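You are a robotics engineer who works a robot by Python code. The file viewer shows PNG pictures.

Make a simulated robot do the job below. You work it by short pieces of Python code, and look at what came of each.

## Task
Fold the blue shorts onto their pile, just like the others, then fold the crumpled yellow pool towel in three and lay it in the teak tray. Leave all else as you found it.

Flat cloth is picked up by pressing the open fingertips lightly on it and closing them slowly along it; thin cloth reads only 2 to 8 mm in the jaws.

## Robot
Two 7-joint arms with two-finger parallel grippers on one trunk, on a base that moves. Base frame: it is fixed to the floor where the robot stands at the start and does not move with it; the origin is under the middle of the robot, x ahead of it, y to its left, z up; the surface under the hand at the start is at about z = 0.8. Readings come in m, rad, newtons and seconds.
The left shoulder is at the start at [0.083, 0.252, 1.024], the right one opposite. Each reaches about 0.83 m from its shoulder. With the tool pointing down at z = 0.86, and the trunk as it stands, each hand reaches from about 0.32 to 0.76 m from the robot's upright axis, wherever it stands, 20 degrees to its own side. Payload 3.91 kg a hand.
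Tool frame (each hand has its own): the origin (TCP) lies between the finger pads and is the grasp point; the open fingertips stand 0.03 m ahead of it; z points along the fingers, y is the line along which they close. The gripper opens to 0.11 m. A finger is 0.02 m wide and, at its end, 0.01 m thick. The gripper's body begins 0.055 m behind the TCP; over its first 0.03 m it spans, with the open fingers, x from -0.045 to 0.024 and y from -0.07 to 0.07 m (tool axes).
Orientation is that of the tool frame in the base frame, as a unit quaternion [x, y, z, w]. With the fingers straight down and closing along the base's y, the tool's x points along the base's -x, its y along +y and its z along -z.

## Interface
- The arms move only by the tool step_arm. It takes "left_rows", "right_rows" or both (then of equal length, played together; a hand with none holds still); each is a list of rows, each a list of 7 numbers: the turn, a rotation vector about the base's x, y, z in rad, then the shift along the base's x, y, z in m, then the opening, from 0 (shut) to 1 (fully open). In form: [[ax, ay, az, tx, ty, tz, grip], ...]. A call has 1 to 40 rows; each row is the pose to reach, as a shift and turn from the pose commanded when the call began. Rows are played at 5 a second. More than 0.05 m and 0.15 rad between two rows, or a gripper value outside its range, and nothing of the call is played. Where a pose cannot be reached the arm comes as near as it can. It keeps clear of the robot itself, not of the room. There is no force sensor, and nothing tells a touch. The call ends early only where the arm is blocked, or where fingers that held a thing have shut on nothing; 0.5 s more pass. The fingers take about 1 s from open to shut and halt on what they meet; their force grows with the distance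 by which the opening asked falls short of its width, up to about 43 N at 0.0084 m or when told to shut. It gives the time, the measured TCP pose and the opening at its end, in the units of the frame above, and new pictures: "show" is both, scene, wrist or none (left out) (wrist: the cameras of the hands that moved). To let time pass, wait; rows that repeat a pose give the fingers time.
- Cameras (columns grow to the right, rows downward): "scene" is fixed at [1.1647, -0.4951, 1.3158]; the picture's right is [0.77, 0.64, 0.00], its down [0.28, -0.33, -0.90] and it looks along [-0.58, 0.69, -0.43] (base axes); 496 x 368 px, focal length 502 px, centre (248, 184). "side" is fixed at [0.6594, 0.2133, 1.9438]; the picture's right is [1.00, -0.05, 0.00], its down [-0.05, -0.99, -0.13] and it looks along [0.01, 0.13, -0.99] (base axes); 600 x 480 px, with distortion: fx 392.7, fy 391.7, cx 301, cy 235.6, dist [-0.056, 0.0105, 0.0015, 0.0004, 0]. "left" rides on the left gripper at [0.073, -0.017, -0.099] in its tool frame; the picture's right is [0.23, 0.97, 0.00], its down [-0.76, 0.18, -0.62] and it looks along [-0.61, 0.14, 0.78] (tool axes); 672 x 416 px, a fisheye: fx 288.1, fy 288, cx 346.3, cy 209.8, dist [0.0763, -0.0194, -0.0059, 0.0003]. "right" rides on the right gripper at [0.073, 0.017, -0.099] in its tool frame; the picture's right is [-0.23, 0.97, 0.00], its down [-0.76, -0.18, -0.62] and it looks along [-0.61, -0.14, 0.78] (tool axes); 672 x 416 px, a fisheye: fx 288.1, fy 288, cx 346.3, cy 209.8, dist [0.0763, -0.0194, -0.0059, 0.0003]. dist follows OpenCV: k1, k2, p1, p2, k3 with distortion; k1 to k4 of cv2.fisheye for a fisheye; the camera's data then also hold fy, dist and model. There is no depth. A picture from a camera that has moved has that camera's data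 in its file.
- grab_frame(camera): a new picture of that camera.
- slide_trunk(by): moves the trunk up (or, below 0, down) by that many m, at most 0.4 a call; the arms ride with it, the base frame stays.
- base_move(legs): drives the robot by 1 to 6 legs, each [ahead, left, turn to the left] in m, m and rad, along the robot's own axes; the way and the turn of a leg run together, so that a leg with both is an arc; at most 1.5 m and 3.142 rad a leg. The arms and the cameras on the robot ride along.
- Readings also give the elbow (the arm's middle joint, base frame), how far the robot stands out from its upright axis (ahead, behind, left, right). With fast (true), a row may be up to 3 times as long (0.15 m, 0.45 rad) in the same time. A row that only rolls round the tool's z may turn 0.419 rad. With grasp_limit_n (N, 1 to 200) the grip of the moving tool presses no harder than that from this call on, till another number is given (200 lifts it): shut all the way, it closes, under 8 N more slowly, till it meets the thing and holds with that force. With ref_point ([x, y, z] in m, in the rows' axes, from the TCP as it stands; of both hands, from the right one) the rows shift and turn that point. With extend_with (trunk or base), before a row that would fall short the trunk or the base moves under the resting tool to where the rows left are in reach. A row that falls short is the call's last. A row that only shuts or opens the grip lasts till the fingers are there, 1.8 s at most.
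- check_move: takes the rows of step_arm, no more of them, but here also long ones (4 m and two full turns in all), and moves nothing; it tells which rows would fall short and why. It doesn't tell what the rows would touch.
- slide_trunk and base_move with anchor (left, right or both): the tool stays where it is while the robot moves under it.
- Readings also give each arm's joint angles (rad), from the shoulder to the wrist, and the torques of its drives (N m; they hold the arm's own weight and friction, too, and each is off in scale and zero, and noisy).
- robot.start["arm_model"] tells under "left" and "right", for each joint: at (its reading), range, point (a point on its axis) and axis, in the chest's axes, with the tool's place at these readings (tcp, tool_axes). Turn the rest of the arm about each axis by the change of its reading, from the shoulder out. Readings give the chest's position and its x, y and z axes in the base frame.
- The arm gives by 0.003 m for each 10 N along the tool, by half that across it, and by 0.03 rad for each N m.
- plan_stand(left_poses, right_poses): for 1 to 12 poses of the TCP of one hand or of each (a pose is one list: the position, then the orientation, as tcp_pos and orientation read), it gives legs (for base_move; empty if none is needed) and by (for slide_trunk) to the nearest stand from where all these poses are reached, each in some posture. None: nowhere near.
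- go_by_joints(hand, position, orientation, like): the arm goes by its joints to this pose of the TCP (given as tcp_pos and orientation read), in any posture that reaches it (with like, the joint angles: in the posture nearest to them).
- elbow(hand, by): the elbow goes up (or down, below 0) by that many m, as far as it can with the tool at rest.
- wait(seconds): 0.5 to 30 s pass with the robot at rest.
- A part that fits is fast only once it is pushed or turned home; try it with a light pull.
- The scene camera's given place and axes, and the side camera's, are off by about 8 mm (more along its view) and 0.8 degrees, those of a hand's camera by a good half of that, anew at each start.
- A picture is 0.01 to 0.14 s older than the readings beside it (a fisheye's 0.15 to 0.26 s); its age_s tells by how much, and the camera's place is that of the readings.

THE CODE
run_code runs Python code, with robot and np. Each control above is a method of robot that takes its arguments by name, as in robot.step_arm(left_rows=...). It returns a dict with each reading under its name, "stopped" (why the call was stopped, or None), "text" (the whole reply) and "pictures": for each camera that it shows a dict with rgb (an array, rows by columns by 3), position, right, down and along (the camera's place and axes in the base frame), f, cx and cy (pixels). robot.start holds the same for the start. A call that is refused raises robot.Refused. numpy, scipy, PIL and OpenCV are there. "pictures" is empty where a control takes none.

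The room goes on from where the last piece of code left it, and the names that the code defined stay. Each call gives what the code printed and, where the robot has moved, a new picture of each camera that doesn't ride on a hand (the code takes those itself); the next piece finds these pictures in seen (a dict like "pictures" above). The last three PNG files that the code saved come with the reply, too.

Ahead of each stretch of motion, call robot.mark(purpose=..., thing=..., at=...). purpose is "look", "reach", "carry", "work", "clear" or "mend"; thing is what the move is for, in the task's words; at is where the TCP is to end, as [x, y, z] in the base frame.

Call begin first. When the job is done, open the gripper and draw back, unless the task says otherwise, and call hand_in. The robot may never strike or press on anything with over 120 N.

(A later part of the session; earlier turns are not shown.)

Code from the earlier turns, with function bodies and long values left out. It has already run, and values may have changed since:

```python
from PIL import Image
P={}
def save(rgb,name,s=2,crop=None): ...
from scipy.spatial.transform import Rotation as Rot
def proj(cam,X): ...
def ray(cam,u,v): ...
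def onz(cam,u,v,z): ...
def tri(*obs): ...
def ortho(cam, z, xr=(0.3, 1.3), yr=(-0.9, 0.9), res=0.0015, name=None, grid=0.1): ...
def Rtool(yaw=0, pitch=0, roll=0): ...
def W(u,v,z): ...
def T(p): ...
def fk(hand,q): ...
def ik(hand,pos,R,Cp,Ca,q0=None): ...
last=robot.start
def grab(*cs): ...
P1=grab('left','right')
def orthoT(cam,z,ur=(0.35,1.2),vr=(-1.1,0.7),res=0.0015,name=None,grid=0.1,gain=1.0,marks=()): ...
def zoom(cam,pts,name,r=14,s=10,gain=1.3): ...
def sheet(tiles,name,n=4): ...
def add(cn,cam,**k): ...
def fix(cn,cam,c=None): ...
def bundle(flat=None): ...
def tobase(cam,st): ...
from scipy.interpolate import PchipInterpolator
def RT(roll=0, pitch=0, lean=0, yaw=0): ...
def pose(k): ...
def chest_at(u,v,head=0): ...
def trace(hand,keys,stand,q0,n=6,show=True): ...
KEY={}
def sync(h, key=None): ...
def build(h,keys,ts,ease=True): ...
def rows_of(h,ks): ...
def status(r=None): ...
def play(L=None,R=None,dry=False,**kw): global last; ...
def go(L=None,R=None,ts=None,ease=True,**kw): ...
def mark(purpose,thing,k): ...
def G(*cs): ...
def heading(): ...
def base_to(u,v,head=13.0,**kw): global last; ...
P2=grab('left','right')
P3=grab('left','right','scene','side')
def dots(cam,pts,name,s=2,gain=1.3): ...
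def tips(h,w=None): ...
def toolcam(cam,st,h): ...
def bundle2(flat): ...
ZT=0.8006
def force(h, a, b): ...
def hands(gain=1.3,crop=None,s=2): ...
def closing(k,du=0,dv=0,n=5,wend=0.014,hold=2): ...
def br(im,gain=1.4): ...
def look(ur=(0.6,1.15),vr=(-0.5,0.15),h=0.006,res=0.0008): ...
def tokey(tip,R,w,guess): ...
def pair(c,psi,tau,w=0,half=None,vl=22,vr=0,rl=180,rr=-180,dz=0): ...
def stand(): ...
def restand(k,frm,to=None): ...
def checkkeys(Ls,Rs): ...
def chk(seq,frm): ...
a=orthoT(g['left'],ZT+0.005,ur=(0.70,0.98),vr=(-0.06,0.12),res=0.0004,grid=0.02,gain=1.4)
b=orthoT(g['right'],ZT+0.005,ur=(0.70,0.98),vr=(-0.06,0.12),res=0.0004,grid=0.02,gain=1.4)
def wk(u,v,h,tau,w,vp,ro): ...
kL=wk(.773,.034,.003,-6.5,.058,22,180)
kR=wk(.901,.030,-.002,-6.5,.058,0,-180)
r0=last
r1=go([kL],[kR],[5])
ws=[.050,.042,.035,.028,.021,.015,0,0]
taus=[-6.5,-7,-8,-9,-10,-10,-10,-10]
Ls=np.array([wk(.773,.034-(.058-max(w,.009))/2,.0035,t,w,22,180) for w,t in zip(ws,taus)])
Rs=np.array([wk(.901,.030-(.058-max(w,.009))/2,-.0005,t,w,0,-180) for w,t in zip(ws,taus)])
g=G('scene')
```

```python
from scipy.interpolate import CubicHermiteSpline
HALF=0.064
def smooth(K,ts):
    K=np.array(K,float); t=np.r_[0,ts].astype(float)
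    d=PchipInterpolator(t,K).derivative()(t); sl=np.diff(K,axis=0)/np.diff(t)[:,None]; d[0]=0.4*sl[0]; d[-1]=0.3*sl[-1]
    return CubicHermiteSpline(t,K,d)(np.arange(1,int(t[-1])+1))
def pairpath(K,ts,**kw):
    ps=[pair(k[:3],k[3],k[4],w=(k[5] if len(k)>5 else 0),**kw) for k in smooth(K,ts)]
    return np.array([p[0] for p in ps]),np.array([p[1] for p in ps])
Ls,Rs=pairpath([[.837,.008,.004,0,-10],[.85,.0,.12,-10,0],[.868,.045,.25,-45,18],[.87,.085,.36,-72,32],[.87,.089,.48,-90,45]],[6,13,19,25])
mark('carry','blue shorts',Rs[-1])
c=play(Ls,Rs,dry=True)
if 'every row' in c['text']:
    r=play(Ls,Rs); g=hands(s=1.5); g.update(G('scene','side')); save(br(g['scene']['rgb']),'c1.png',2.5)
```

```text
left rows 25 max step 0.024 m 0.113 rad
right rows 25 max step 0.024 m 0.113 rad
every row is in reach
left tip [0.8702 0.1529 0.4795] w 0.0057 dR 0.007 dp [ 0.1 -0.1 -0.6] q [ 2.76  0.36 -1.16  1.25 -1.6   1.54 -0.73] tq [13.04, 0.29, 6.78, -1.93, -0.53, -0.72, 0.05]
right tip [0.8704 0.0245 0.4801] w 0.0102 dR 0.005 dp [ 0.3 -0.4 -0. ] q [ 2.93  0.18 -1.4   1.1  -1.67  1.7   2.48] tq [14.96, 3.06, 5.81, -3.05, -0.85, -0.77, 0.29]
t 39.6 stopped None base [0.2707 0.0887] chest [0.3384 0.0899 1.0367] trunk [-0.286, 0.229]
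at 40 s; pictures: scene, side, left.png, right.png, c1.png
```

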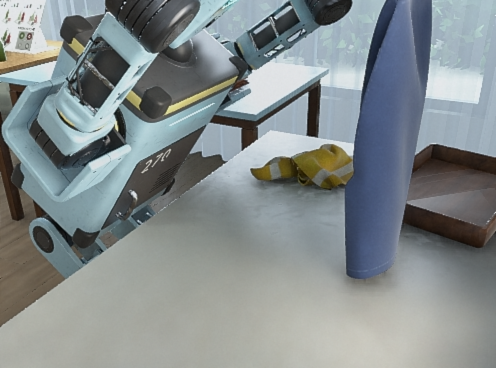

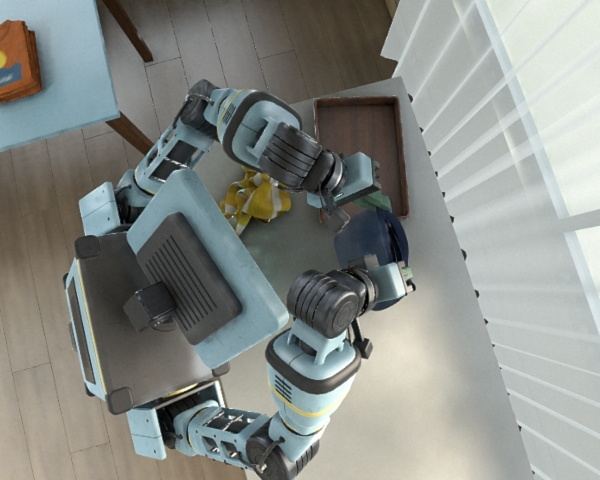

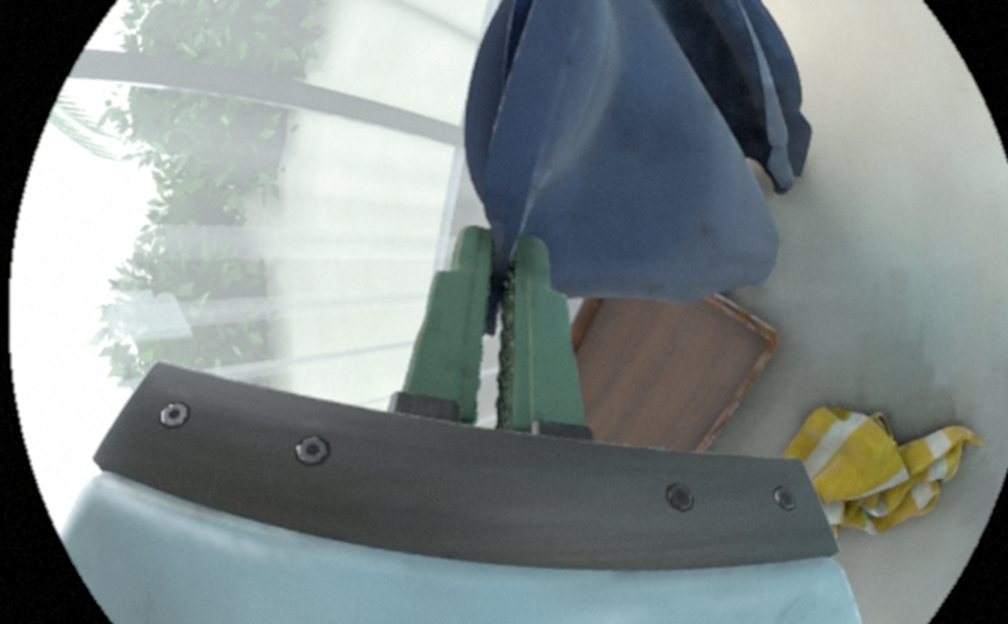

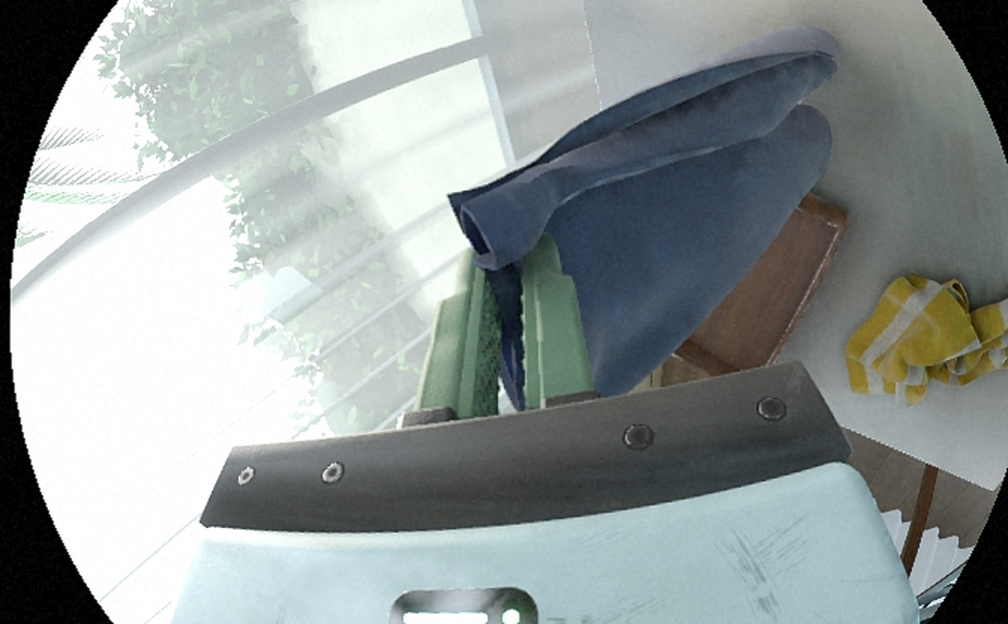

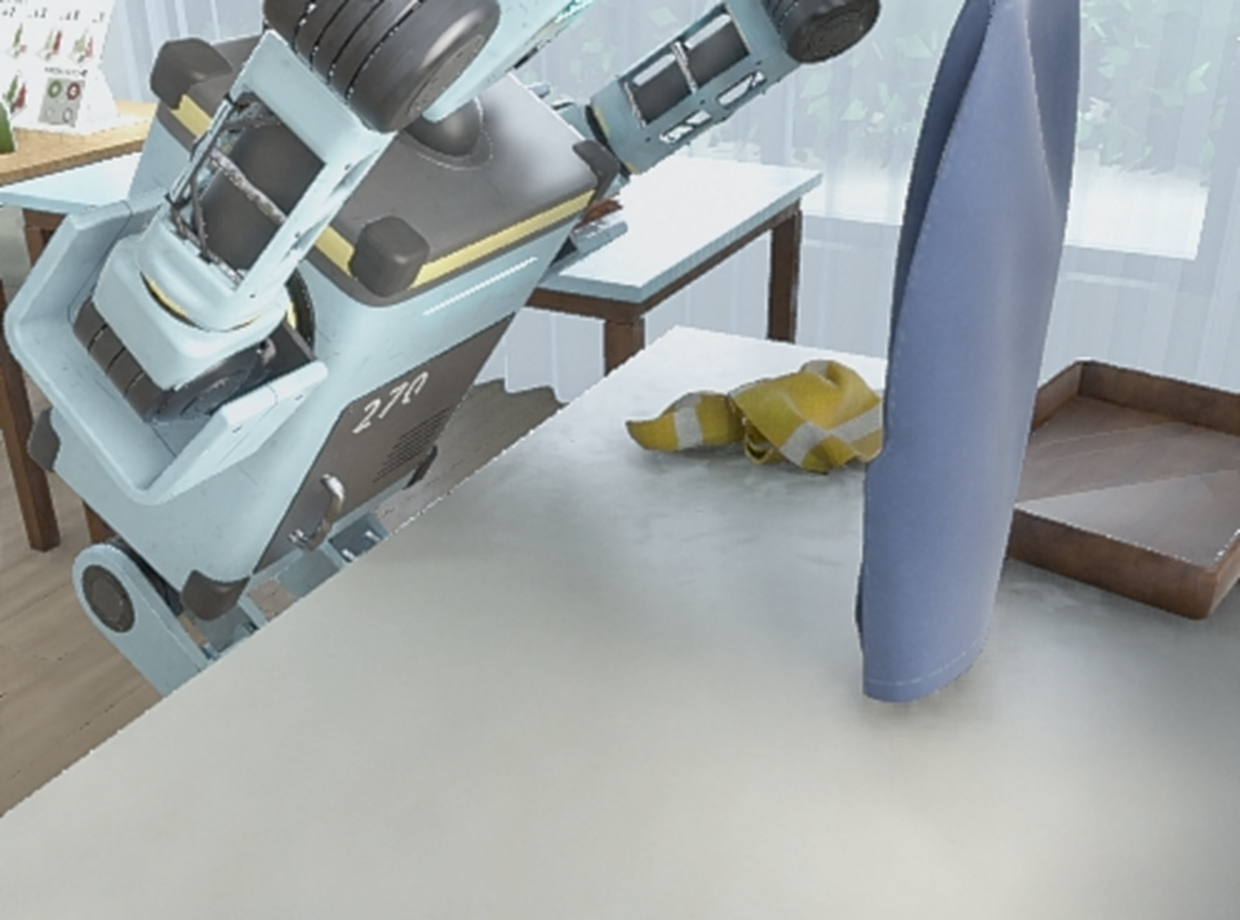

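```python
g=G('left','right','scene','side'); GH=g
save(br(g['left']['rgb'],1.8),'left.png',5,(380,0,580,220))
save(br(g['right']['rgb'],1.8),'right.png',4,(330,0,600,220))
a=np.array(Image.fromarray(br(g['side']['rgb'],1.8)).crop((310,180,430,330)).resize((720,900),Image.LANCZOS))
b=np.array(Image.fromarray(br(g['scene']['rgb'],1.5)).crop((330,150,430,300)).resize((600,900),Image.LANCZOS))
Image.fromarray(np.hstack([a,b])).save('c1.png')
```

```text
at 44 s; pictures: left.png, right.png, c1.png
```

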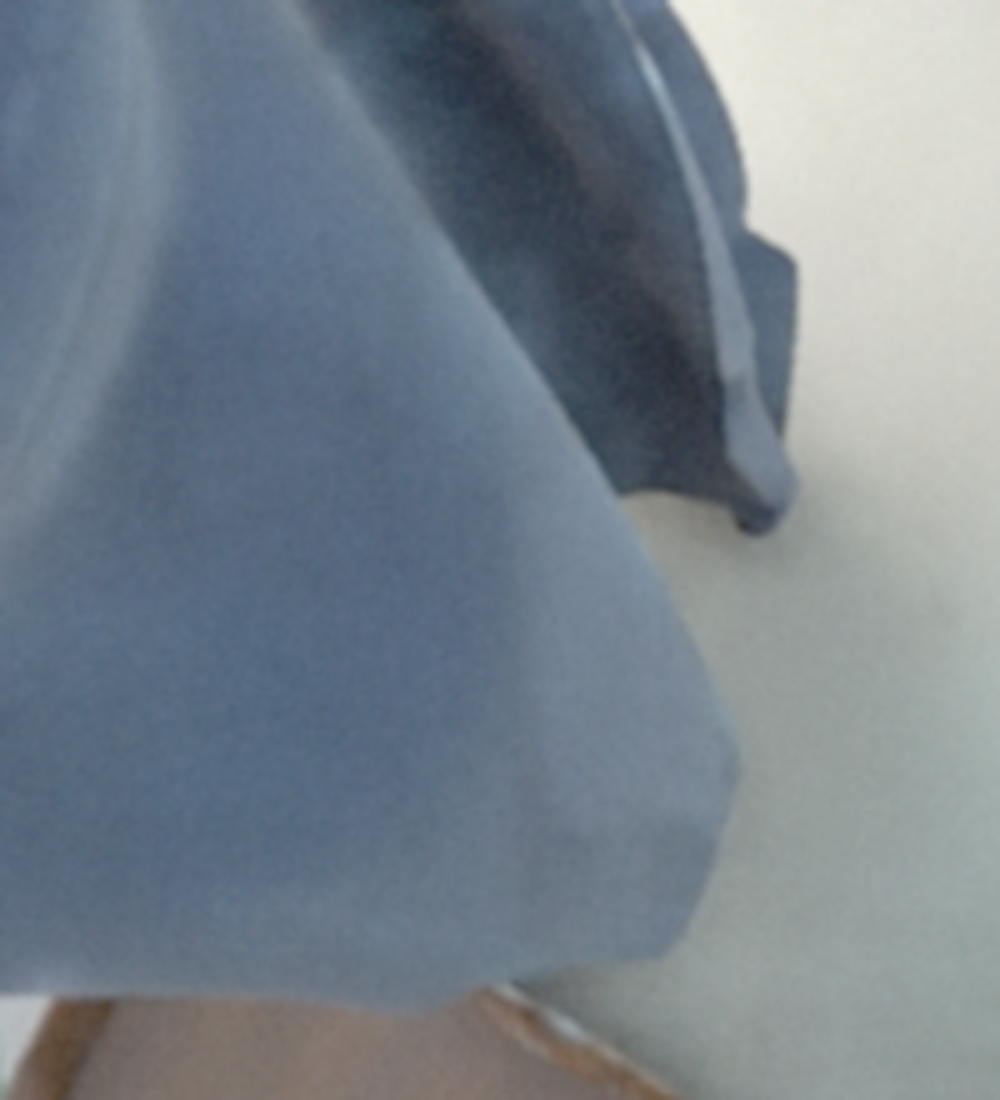

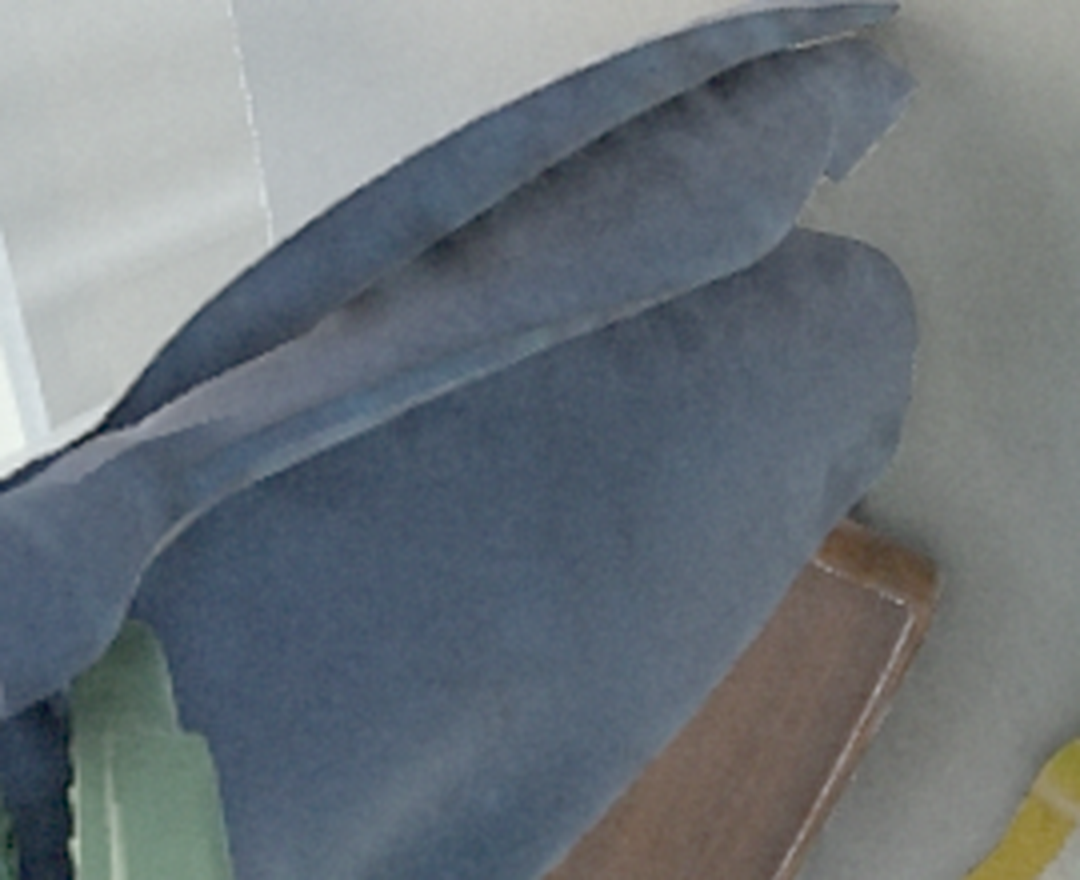

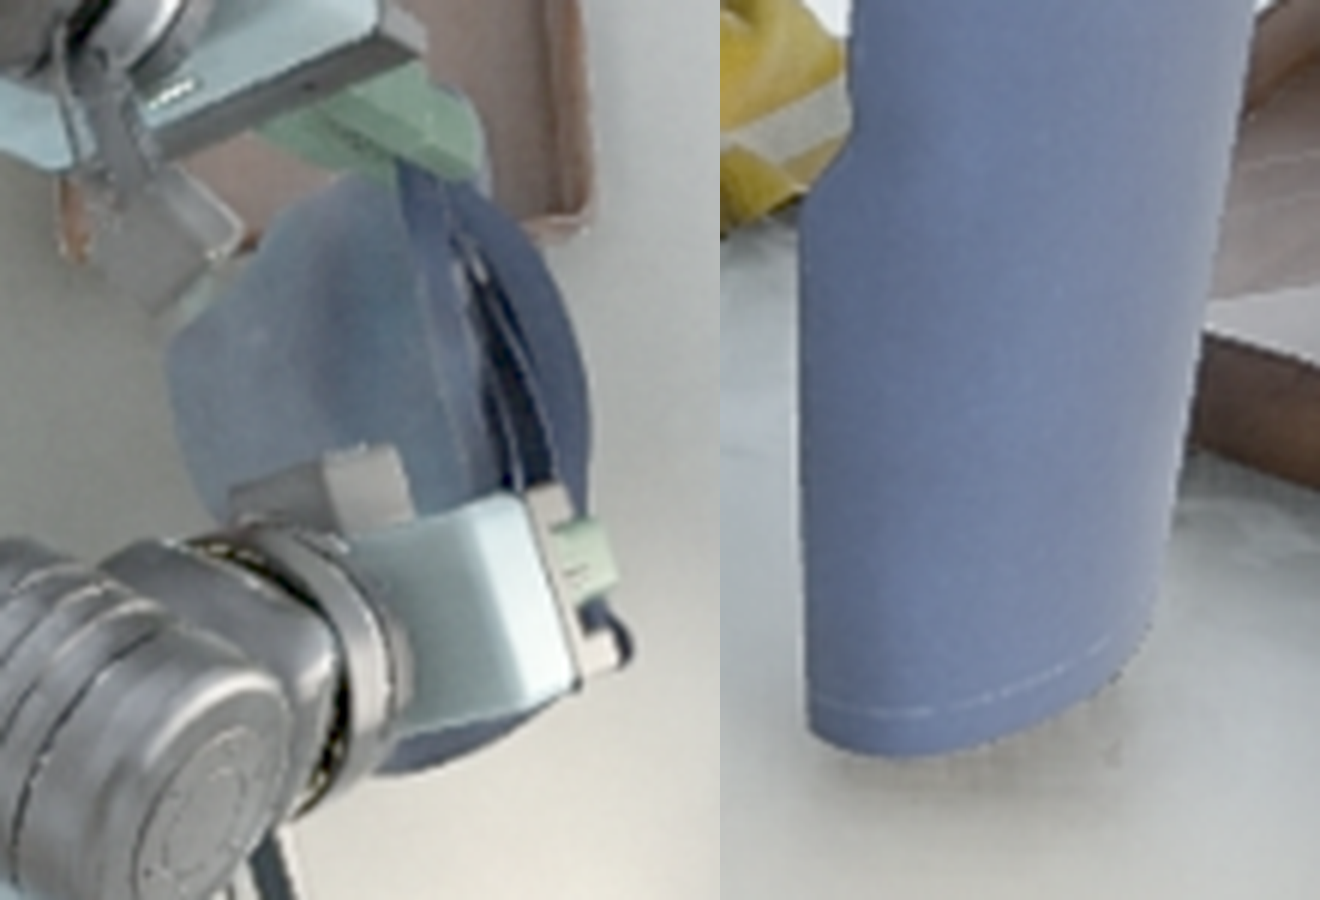

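```python
g=G('left','right','scene','side'); GH=g
ims=[orthoT(g[c],ZT+0.035,ur=(0.65,1.05),vr=(-0.15,0.3),res=0.001,grid=0.05,gain=1.7) for c in('left','right','scene')]
Image.fromarray(np.hstack(ims)).save('o1.png')
save(br(g['left']['rgb'],1.8),'left.png',2); save(br(g['right']['rgb'],1.8),'right.png',2)
print(T(tri((g['left'],531,106),(g['right'],558,21))[0]),tri((g['left'],531,106),(g['right'],558,21))[1])
```

```text
[ 0.8464 -0.0061  0.7787] [0.0066, 0.0066]
at 45 s; pictures: o1.png, left.png, right.png
```

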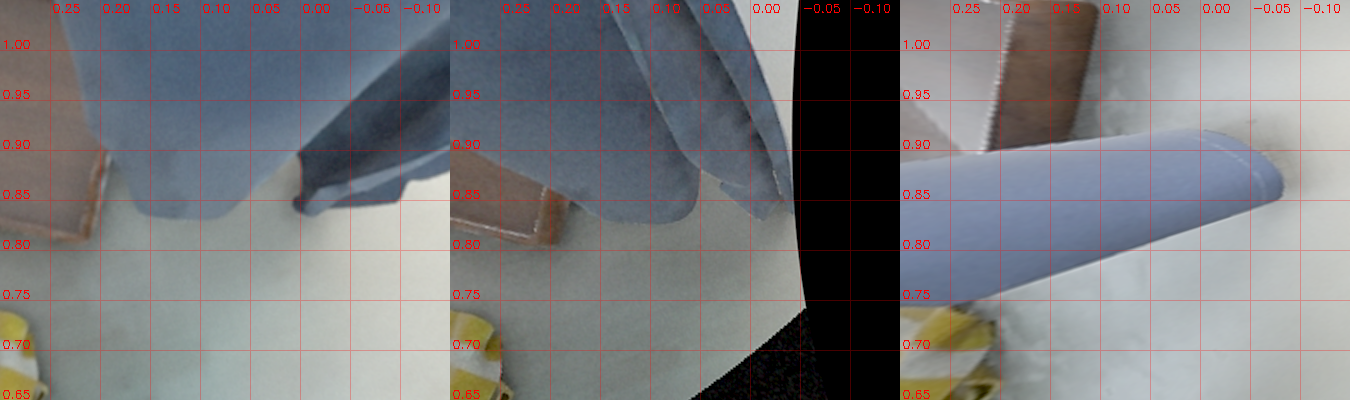

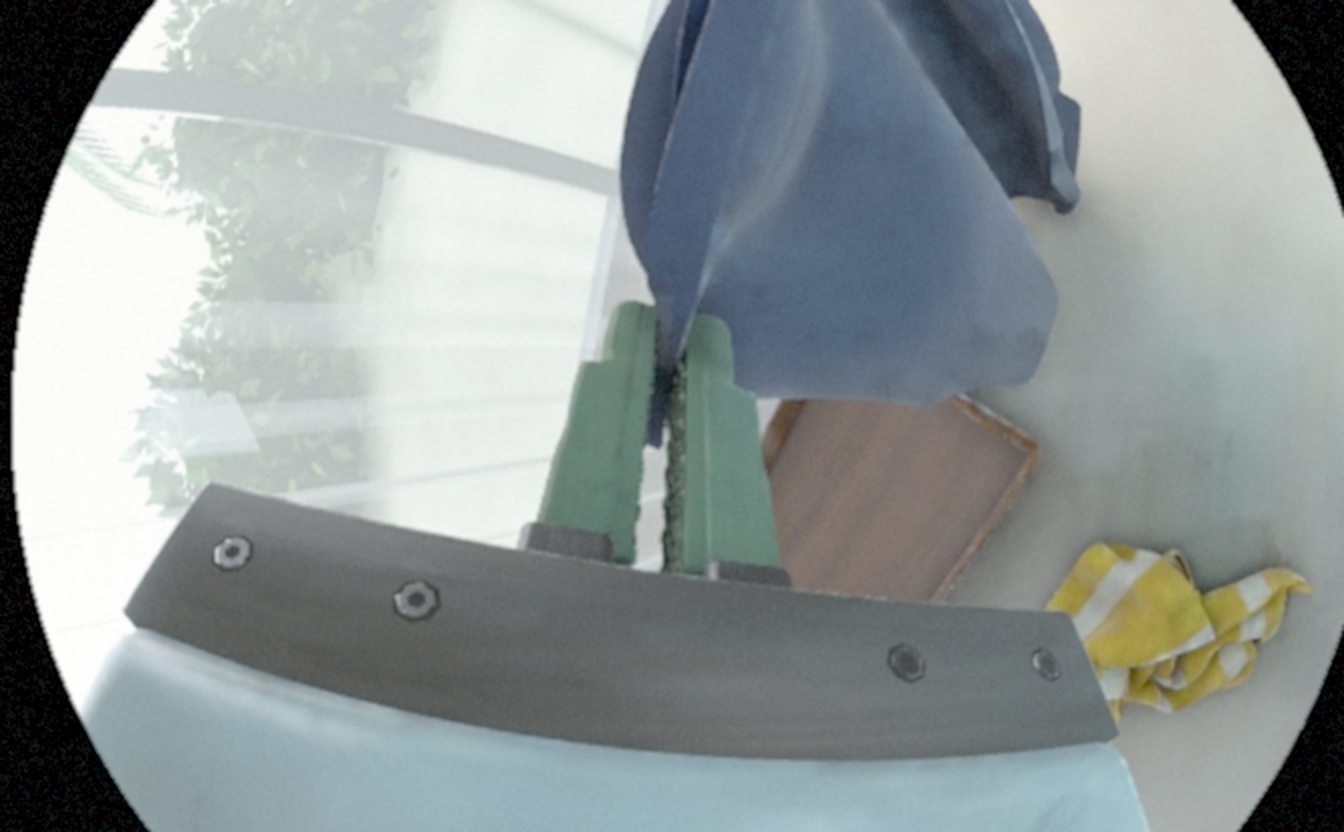

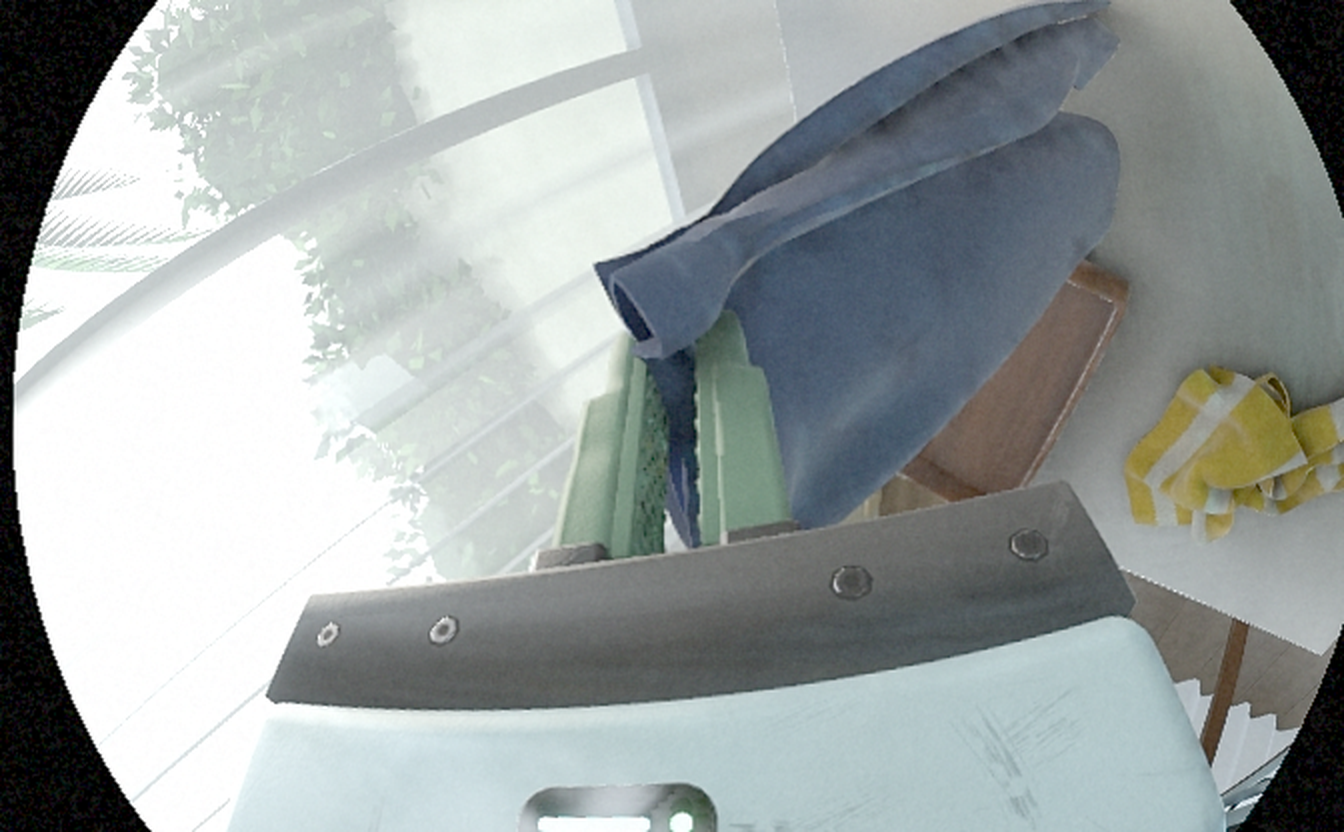

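```python
def pair2(c,psi,tau,rho,half=None,w=0):
    # rho: turn of the held band about the horizontal normal of the hanging cloth (right hand lower)
    half=HALF if half is None else half
    R0=Rot.from_matrix(np.array([[-1,0,0],[0,1,0],[0,0,-1.]])); out=[]
    Gm=Rot.from_euler('z',psi,degrees=True)*Rot.from_euler('y',rho,degrees=True)
    e=Gm.apply([1,0,0])
    for s,vp,ro in((-1,22,180),(1,0,-180)):
        R=Rot.from_euler('z',13,degrees=True)*Gm*Rot.from_euler('x',tau,degrees=True)*Rot.from_euler('y',-vp,degrees=True)*Rot.from_euler('z',ro,degrees=True)*R0
        out.append(tokey(np.array(c)+s*half*e,R,w,np.array([ro+psi,0.,0.])))
    return out
PK=[.87,.089,.48,-90,45,0,.064,0]  # u,v,h,psi,tau,rho,half,w
def pgo(K,ts,dry=False,**kw):
    global PK
    ks=smooth([PK]+K,ts); ps=[pair2(k[:3],k[3],k[4],k[5],k[6],k[7]) for k in ks]
    Ls,Rs=np.array([p[0] for p in ps]),np.array([p[1] for p in ps])
    c=play(Ls,Rs,dry=True)
    if dry or 'every row' not in c['text']: return None
    r=play(Ls,Rs,**kw); PK=list(ks[-1]); return r
print(pair2(PK[:3],*PK[3:7]),KEY)
for K in ([.85,.089,.52,-90,35,13,.066,0],[.83,.089,.52,-90,28,13,.066,0],[.87,.089,.52,-90,42,13,.066,0]):
    print(K); pgo([K],[6],dry=True)
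```

```text
[array([  0.87 ,   0.153,   0.48 ,  90.   ,  45.   , -22.   ,   0.   ,
         0.   ]), array([   0.87 ,    0.025,    0.48 , -270.   ,   45.   ,   -0.   ,
          0.   ,    0.   ])] {'left': array([  0.87 ,   0.153,   0.48 ,  90.   ,  45.   , -22.   ,   0.   ,
         0.   ]), 'right': array([   0.87 ,    0.025,    0.48 , -270.   ,   45.   ,   -0.   ,
          0.   ,    0.   ])}
[0.85, 0.089, 0.52, -90, 35, 13, 0.066, 0]
left rows 6 max step 0.014 m 0.062 rad
right rows 6 max step 0.007 m 0.062 rad
left hand would fall short: row 5, 6 (row 5: the arm would meet the robot's body; short by 0.004 m and 0.017 rad; the last pose is in reach with the trunk moved by 0.1 m; with extend_with the robot looks for a place from which the rows are in reach)
[0.83, 0.089, 0.52, -90, 28, 13, 0.066, 0]
left rows 6 max step 0.015 m 0.081 rad
right rows 6 max step 0.010 m 0.081 rad
left hand would fall short: row 5, 6 (row 5: the arm would meet the robot's body; short by 0.011 m and 0.052 rad; the last pose is in reach with the trunk moved by 0.1 m; with extend_with the robot looks for a place from which the rows are in reach)
[0.87, 0.089, 0.52, -90, 42, 13, 0.066, 0]
left rows 6 max step 0.013 m 0.050 rad
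right rows 6 max step 0.006 m 0.050 rad
every row is in reach
at 45 s; pictures: scene, side
```

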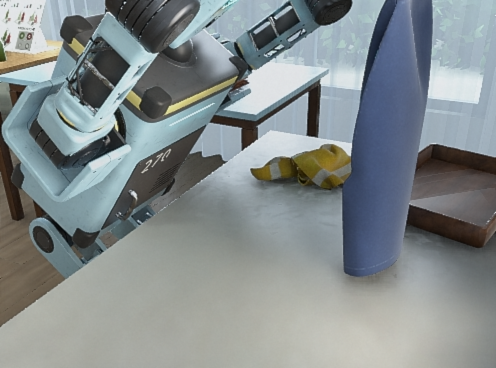

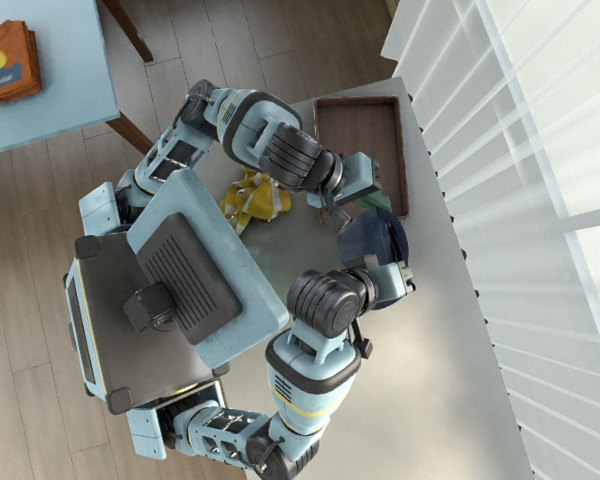

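```python
K=[.87,.089,.52,-90,42,13,.066,0]
mark('carry','blue shorts',pair2(K[:3],*K[3:7])[1])
r=pgo([K],[6])
def hang(h=0.035,ur=(0.65,1.05),vr=(-0.15,0.3)):
    g=G('left','right','scene','side')
    ims=[orthoT(g[c],ZT+h,ur=ur,vr=vr,res=0.001,grid=0.05,gain=1.7) for c in('left','right','scene')]
    Image.fromarray(np.hstack(ims)).save('o1.png')
    save(br(g['left']['rgb'],1.8),'left.png',1.5); save(br(g['right']['rgb'],1.8),'right.png',1.5); return g
g=hang()
```

```text
left rows 6 max step 0.013 m 0.050 rad
right rows 6 max step 0.006 m 0.050 rad
every row is in reach
left tip [0.8706 0.1533 0.5342] w 0.0057 dR 0.001 dp [ 0.6  0.  -0.6] q [ 2.9   0.05 -1.03  0.67 -1.81  1.82 -1.11] tq [13.23, 1.75, 3.89, 0.33, -0.47, -0.66, -0.02]
right tip [0.8696 0.0247 0.505 ] w 0.0099 dR 0.003 dp [-0.3  0.  -0.1] q [ 2.92  0.19 -1.31  0.98 -1.59  1.67  2.51] tq [15.08, 2.36, 4.92, -2.28, -0.78, -0.89, 0.33]
t 47.6 stopped None base [0.2707 0.0887] chest [0.3382 0.0899 1.0369] trunk [-0.286, 0.229]
at 48 s; pictures: scene, side, o1.png, left.png, right.png
```

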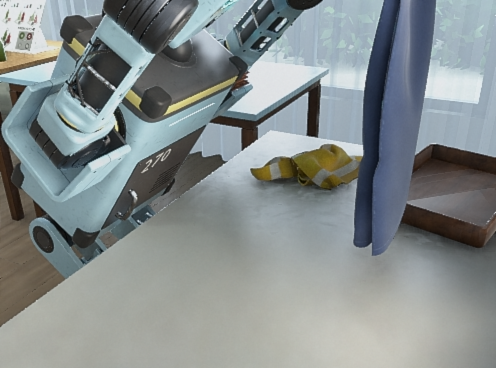

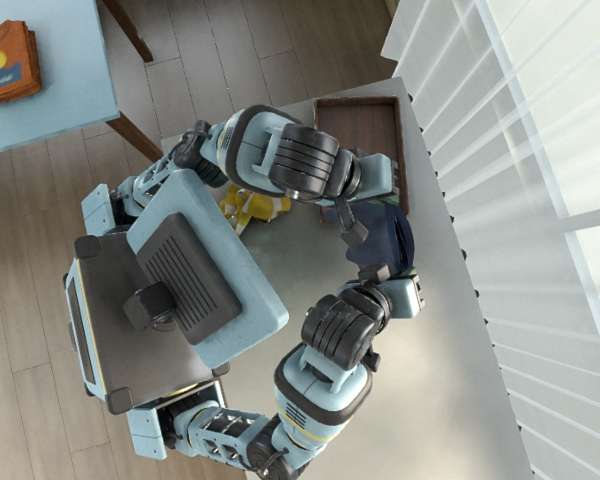

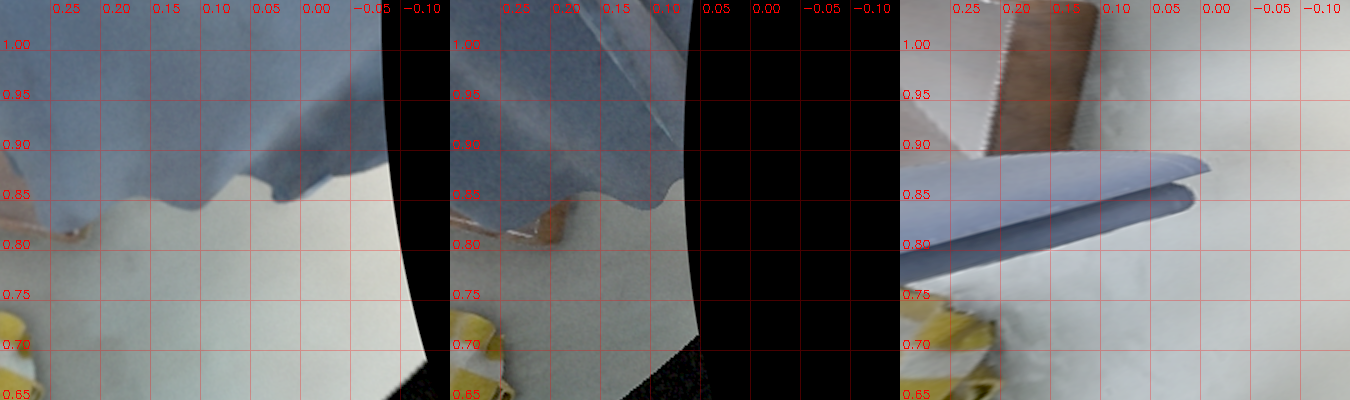

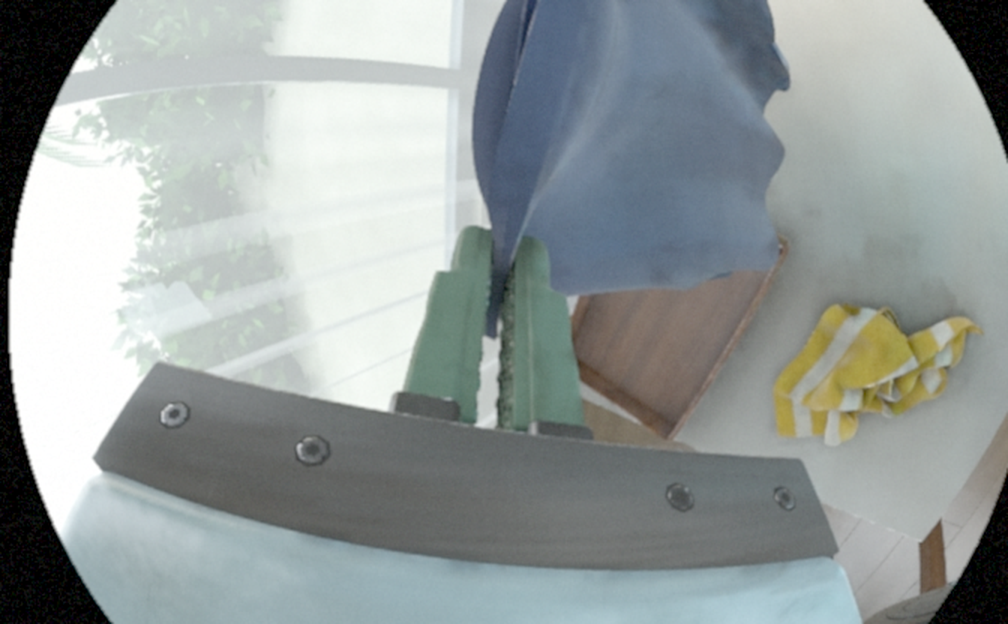

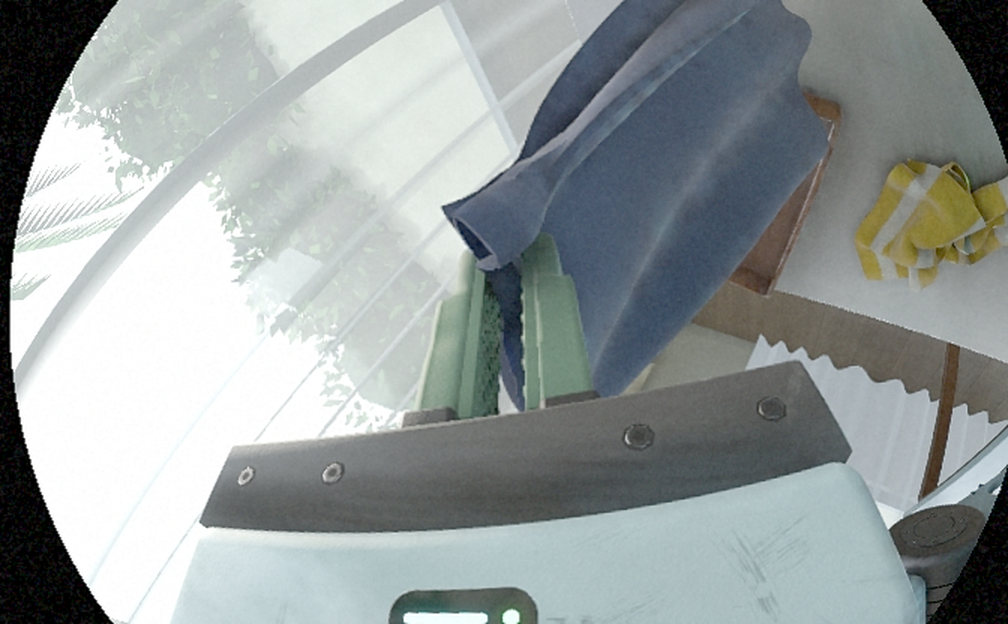

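```python
a=orthoT(fix('right',P['right']),0.0,ur=(-1.0,1.0),vr=(-2.5,0.5),res=0.004,grid=0.25,gain=1.4)
b=orthoT(fix('right',P3['right']),0.0,ur=(-1.0,1.0),vr=(-2.5,0.5),res=0.004,grid=0.25,gain=1.4)
Image.fromarray(np.vstack([a,b])).save('o1.png')
a=orthoT(fix('right',P2['right']),ZT+0.02,ur=(0.45,0.9),vr=(-1.0,-0.5),res=0.0008,grid=0.05,gain=1.6)
b=orthoT(fix('right',P1['right']),ZT+0.02,ur=(0.45,0.9),vr=(-1.0,-0.5),res=0.0008,grid=0.05,gain=1.6)
Image.fromarray(np.hstack([a,b])).save('o2.png')
```

```text
at 48 s; pictures: o1.png, o2.png
```

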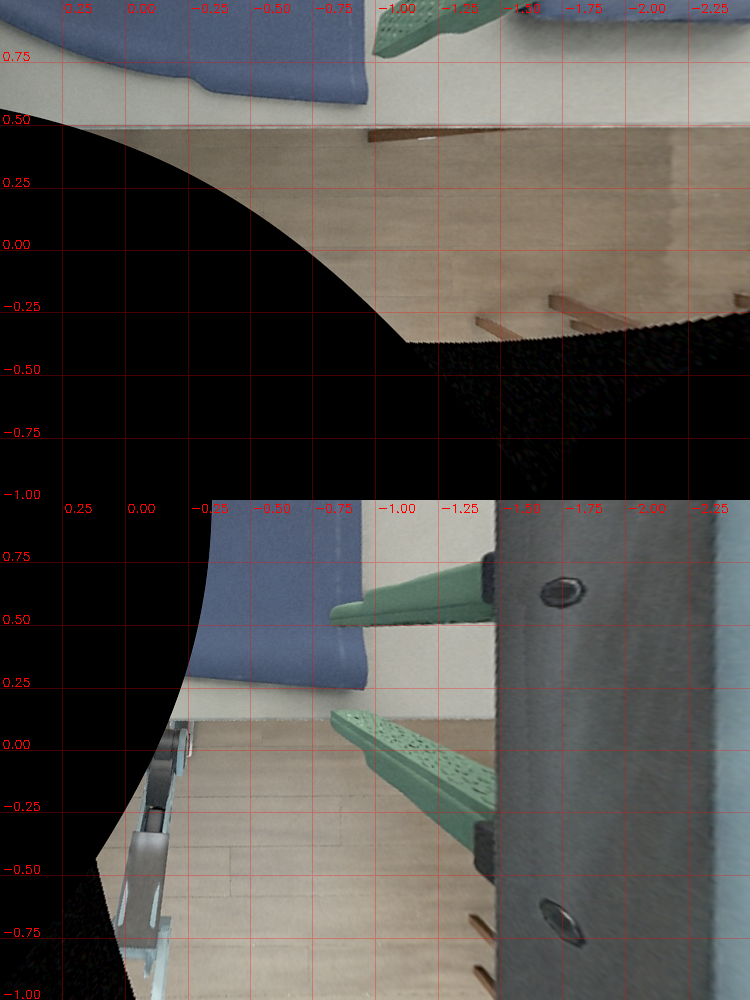

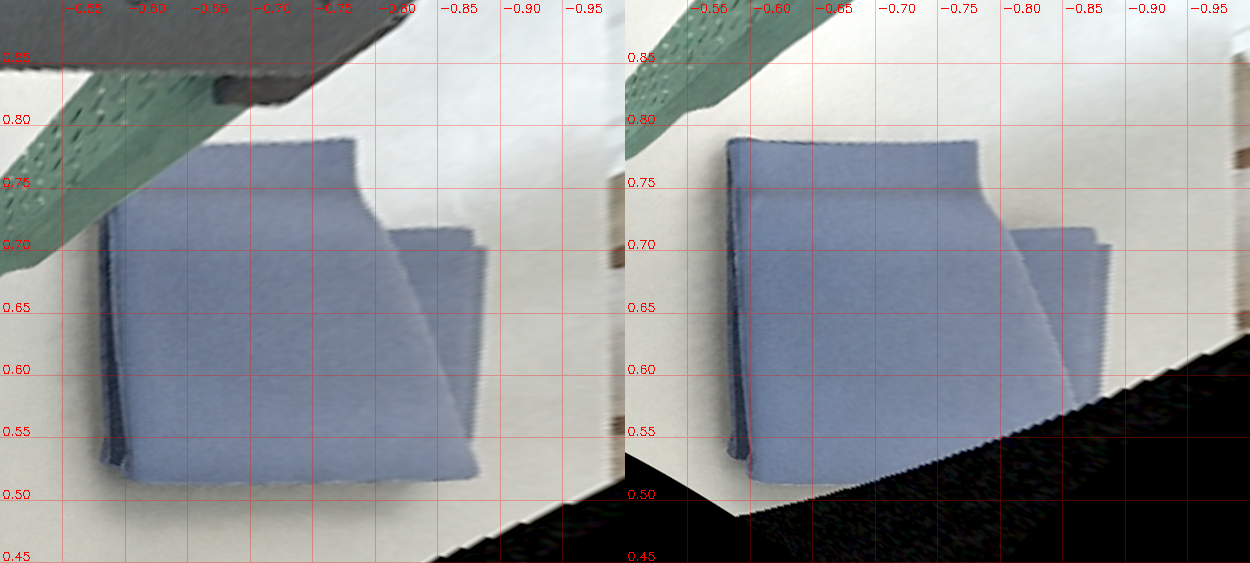

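```python
def repk(frm):
    # carry the pair parameters along with a base move
    global PK
    to=stand(); d=to[2]-frm[2]
    c=(KEY['left'][:3]+KEY['right'][:3])/2
    PK=[c[0],c[1],c[2],PK[3]+d]+list(PK[4:])
frm=stand()
mark('carry','blue shorts',pair2([.745,-.783,.52],-103,42,13)[1])
r=base_to(0.16,-0.648,head=0.0); status(); repk(frm); print(PK,stand())
```

```text
leg [-0.024931105053085902, -0.7460705993693253, -0.22232418578823152]
left tip [ 0.759  -0.7298  0.5339] w 0.0057 dR 0.000 dp [0. 0. 0.] q [ 2.9   0.05 -1.03  0.67 -1.81  1.82 -1.11] tq [12.9, 2.88, 3.73, 0.4, -0.37, -0.63, -0.14]
right tip [ 0.7301 -0.8551  0.5046] w 0.0099 dR 0.000 dp [0. 0. 0.] q [ 2.92  0.2  -1.31  0.98 -1.59  1.67  2.51] tq [15.22, 1.9, 5.07, -2.25, -0.72, -0.9, 0.38]
t 54.8 stopped None base [ 0.1642 -0.6627] chest [ 0.2259 -0.6748  1.0371] trunk [-0.286, 0.228]
[np.float64(0.7445601752223483), np.float64(-0.7924550114232088), np.float64(0.5192507259373135), np.float64(-102.64656436035484), np.float64(41.99999999999999), np.float64(12.999999999999996), np.float64(0.06599999999999999), np.float64(0.0)] (np.float64(0.1642275851405712), np.float64(-0.6627288663389399), np.float64(-12.908326831006786))
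at 55 s; pictures: scene, side
```

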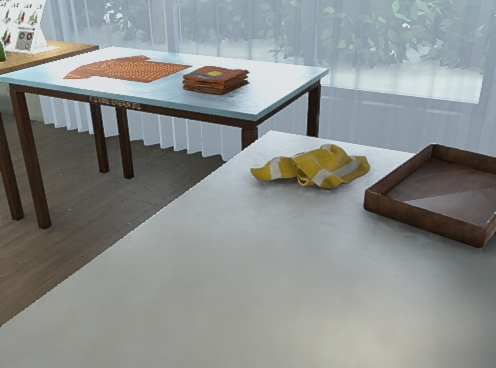

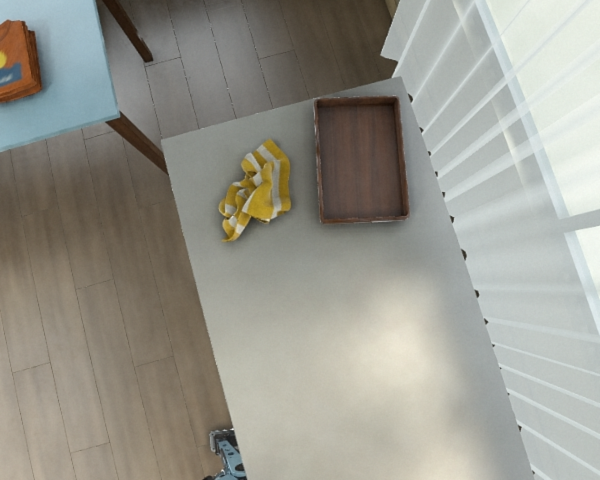

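```python
def pilelook(h=0.025,ur=(0.42,0.92),vr=(-1.02,-0.48),res=0.001,s=1.5):
    g=G('left','right')
    ims=[orthoT(g[c],ZT+h,ur=ur,vr=vr,res=res,grid=0.05,gain=1.6) for c in('left','right')]
    Image.fromarray(np.hstack(ims)).save('o1.png')
    save(br(g['left']['rgb'],1.6),'left.png',s); save(br(g['right']['rgb'],1.6),'right.png',s); return g
g=pilelook()
```

```text
at 56 s; pictures: o1.png, left.png, right.png
```

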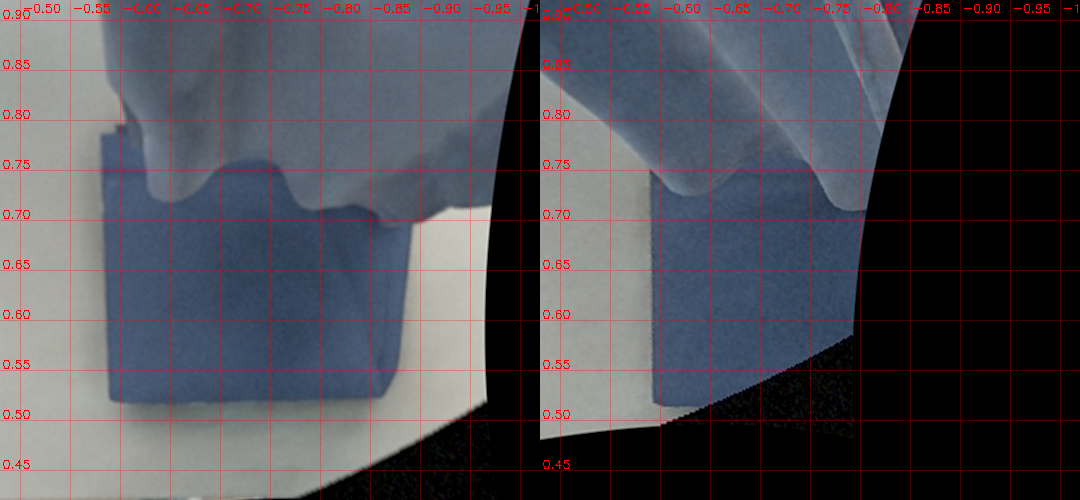

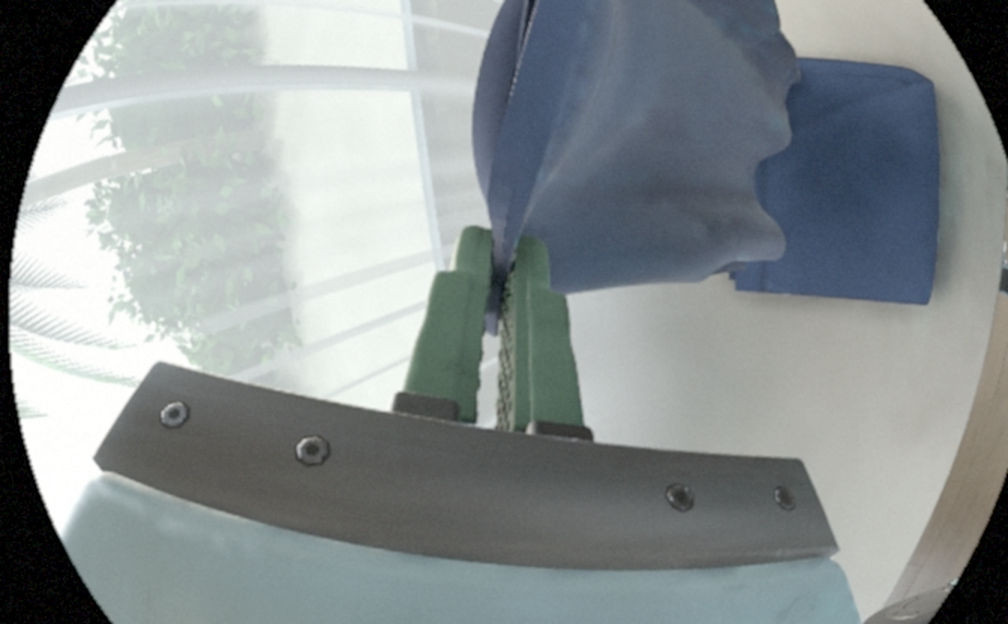

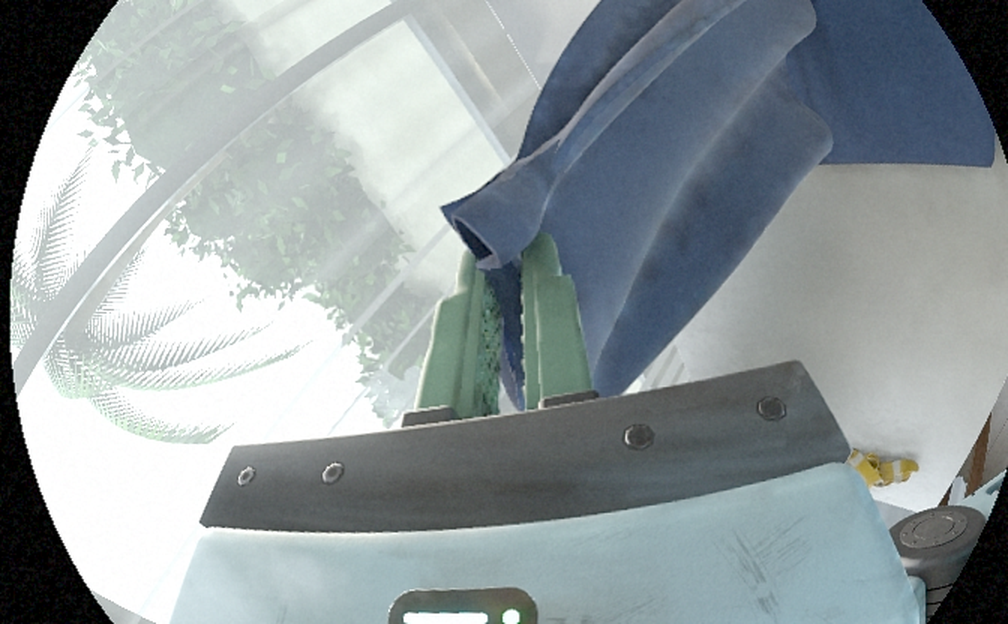

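```python
def cH(H,rho,d=0.012,c0=(0.283,-0.680)):
    a=np.radians(rho); return [c0[0]+np.cos(a)*(H-d),c0[1]-np.sin(a)*(H-d),H+0.021]
def drape(t1=30,t2=12,t3=-12):
    return [cH(.465,13,0.0)+[-103,40,13,.066,0],cH(.39,12)+[-102,t1,12,.066,0],cH(.32,7)+[-97,t2,7,.0655,0],cH(.255,1)+[-91,t3,1,.065,0]]
for d in (drape(),drape(26,2,-20)):
    print(np.round(d,3)); pgo(d+[[.63,-.68,.175,-90,-10,0,.065,0],[.737,-.68,.05,-90,-8,0,.065,0]],[3,8,12,17,22,27],dry=True)
```

```text
[[   0.736   -0.785    0.486 -103.      40.      13.       0.066    0.   ]
 [   0.653   -0.759    0.411 -102.      30.      12.       0.066    0.   ]
 [   0.589   -0.718    0.341  -97.      12.       7.       0.066    0.   ]
 [   0.526   -0.684    0.276  -91.     -12.       1.       0.065    0.   ]]
left rows 27 max step 0.040 m 0.118 rad
right rows 27 max step 0.040 m 0.118 rad
right hand would fall short: row 9, 10, 11, 12, 13, 14, 15, 16, 17, 18, 19, 20, 21, 22, 23, 24, 25, 26, 27 (row 9: the arm would meet the robot's body; short by 0.015 m and 0.052 rad; another posture of the arm reaches the last pose; with extend_with the robot looks for a place from which the rows are in reach)
[[   0.736   -0.785    0.486 -103.      40.      13.       0.066    0.   ]
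 [   0.653   -0.759    0.411 -102.      26.      12.       0.066    0.   ]
 [   0.589   -0.718    0.341  -97.       2.       7.       0.066    0.   ]
 [   0.526   -0.684    0.276  -91.     -20.       1.       0.065    0.   ]]
left rows 27 max step 0.040 m 0.127 rad
right rows 27 max step 0.040 m 0.127 rad
right hand would fall short: row 13, 14, 15, 16, 17, 18, 19, 20, 21, 22, 23, 24 (row 13: the arm would meet the robot's body; short by 0.013 m and 0.07 rad; another posture of the arm reaches the last pose; with extend_with the robot looks for a place from which the rows are in reach)
at 56 s; pictures: scene, side
```

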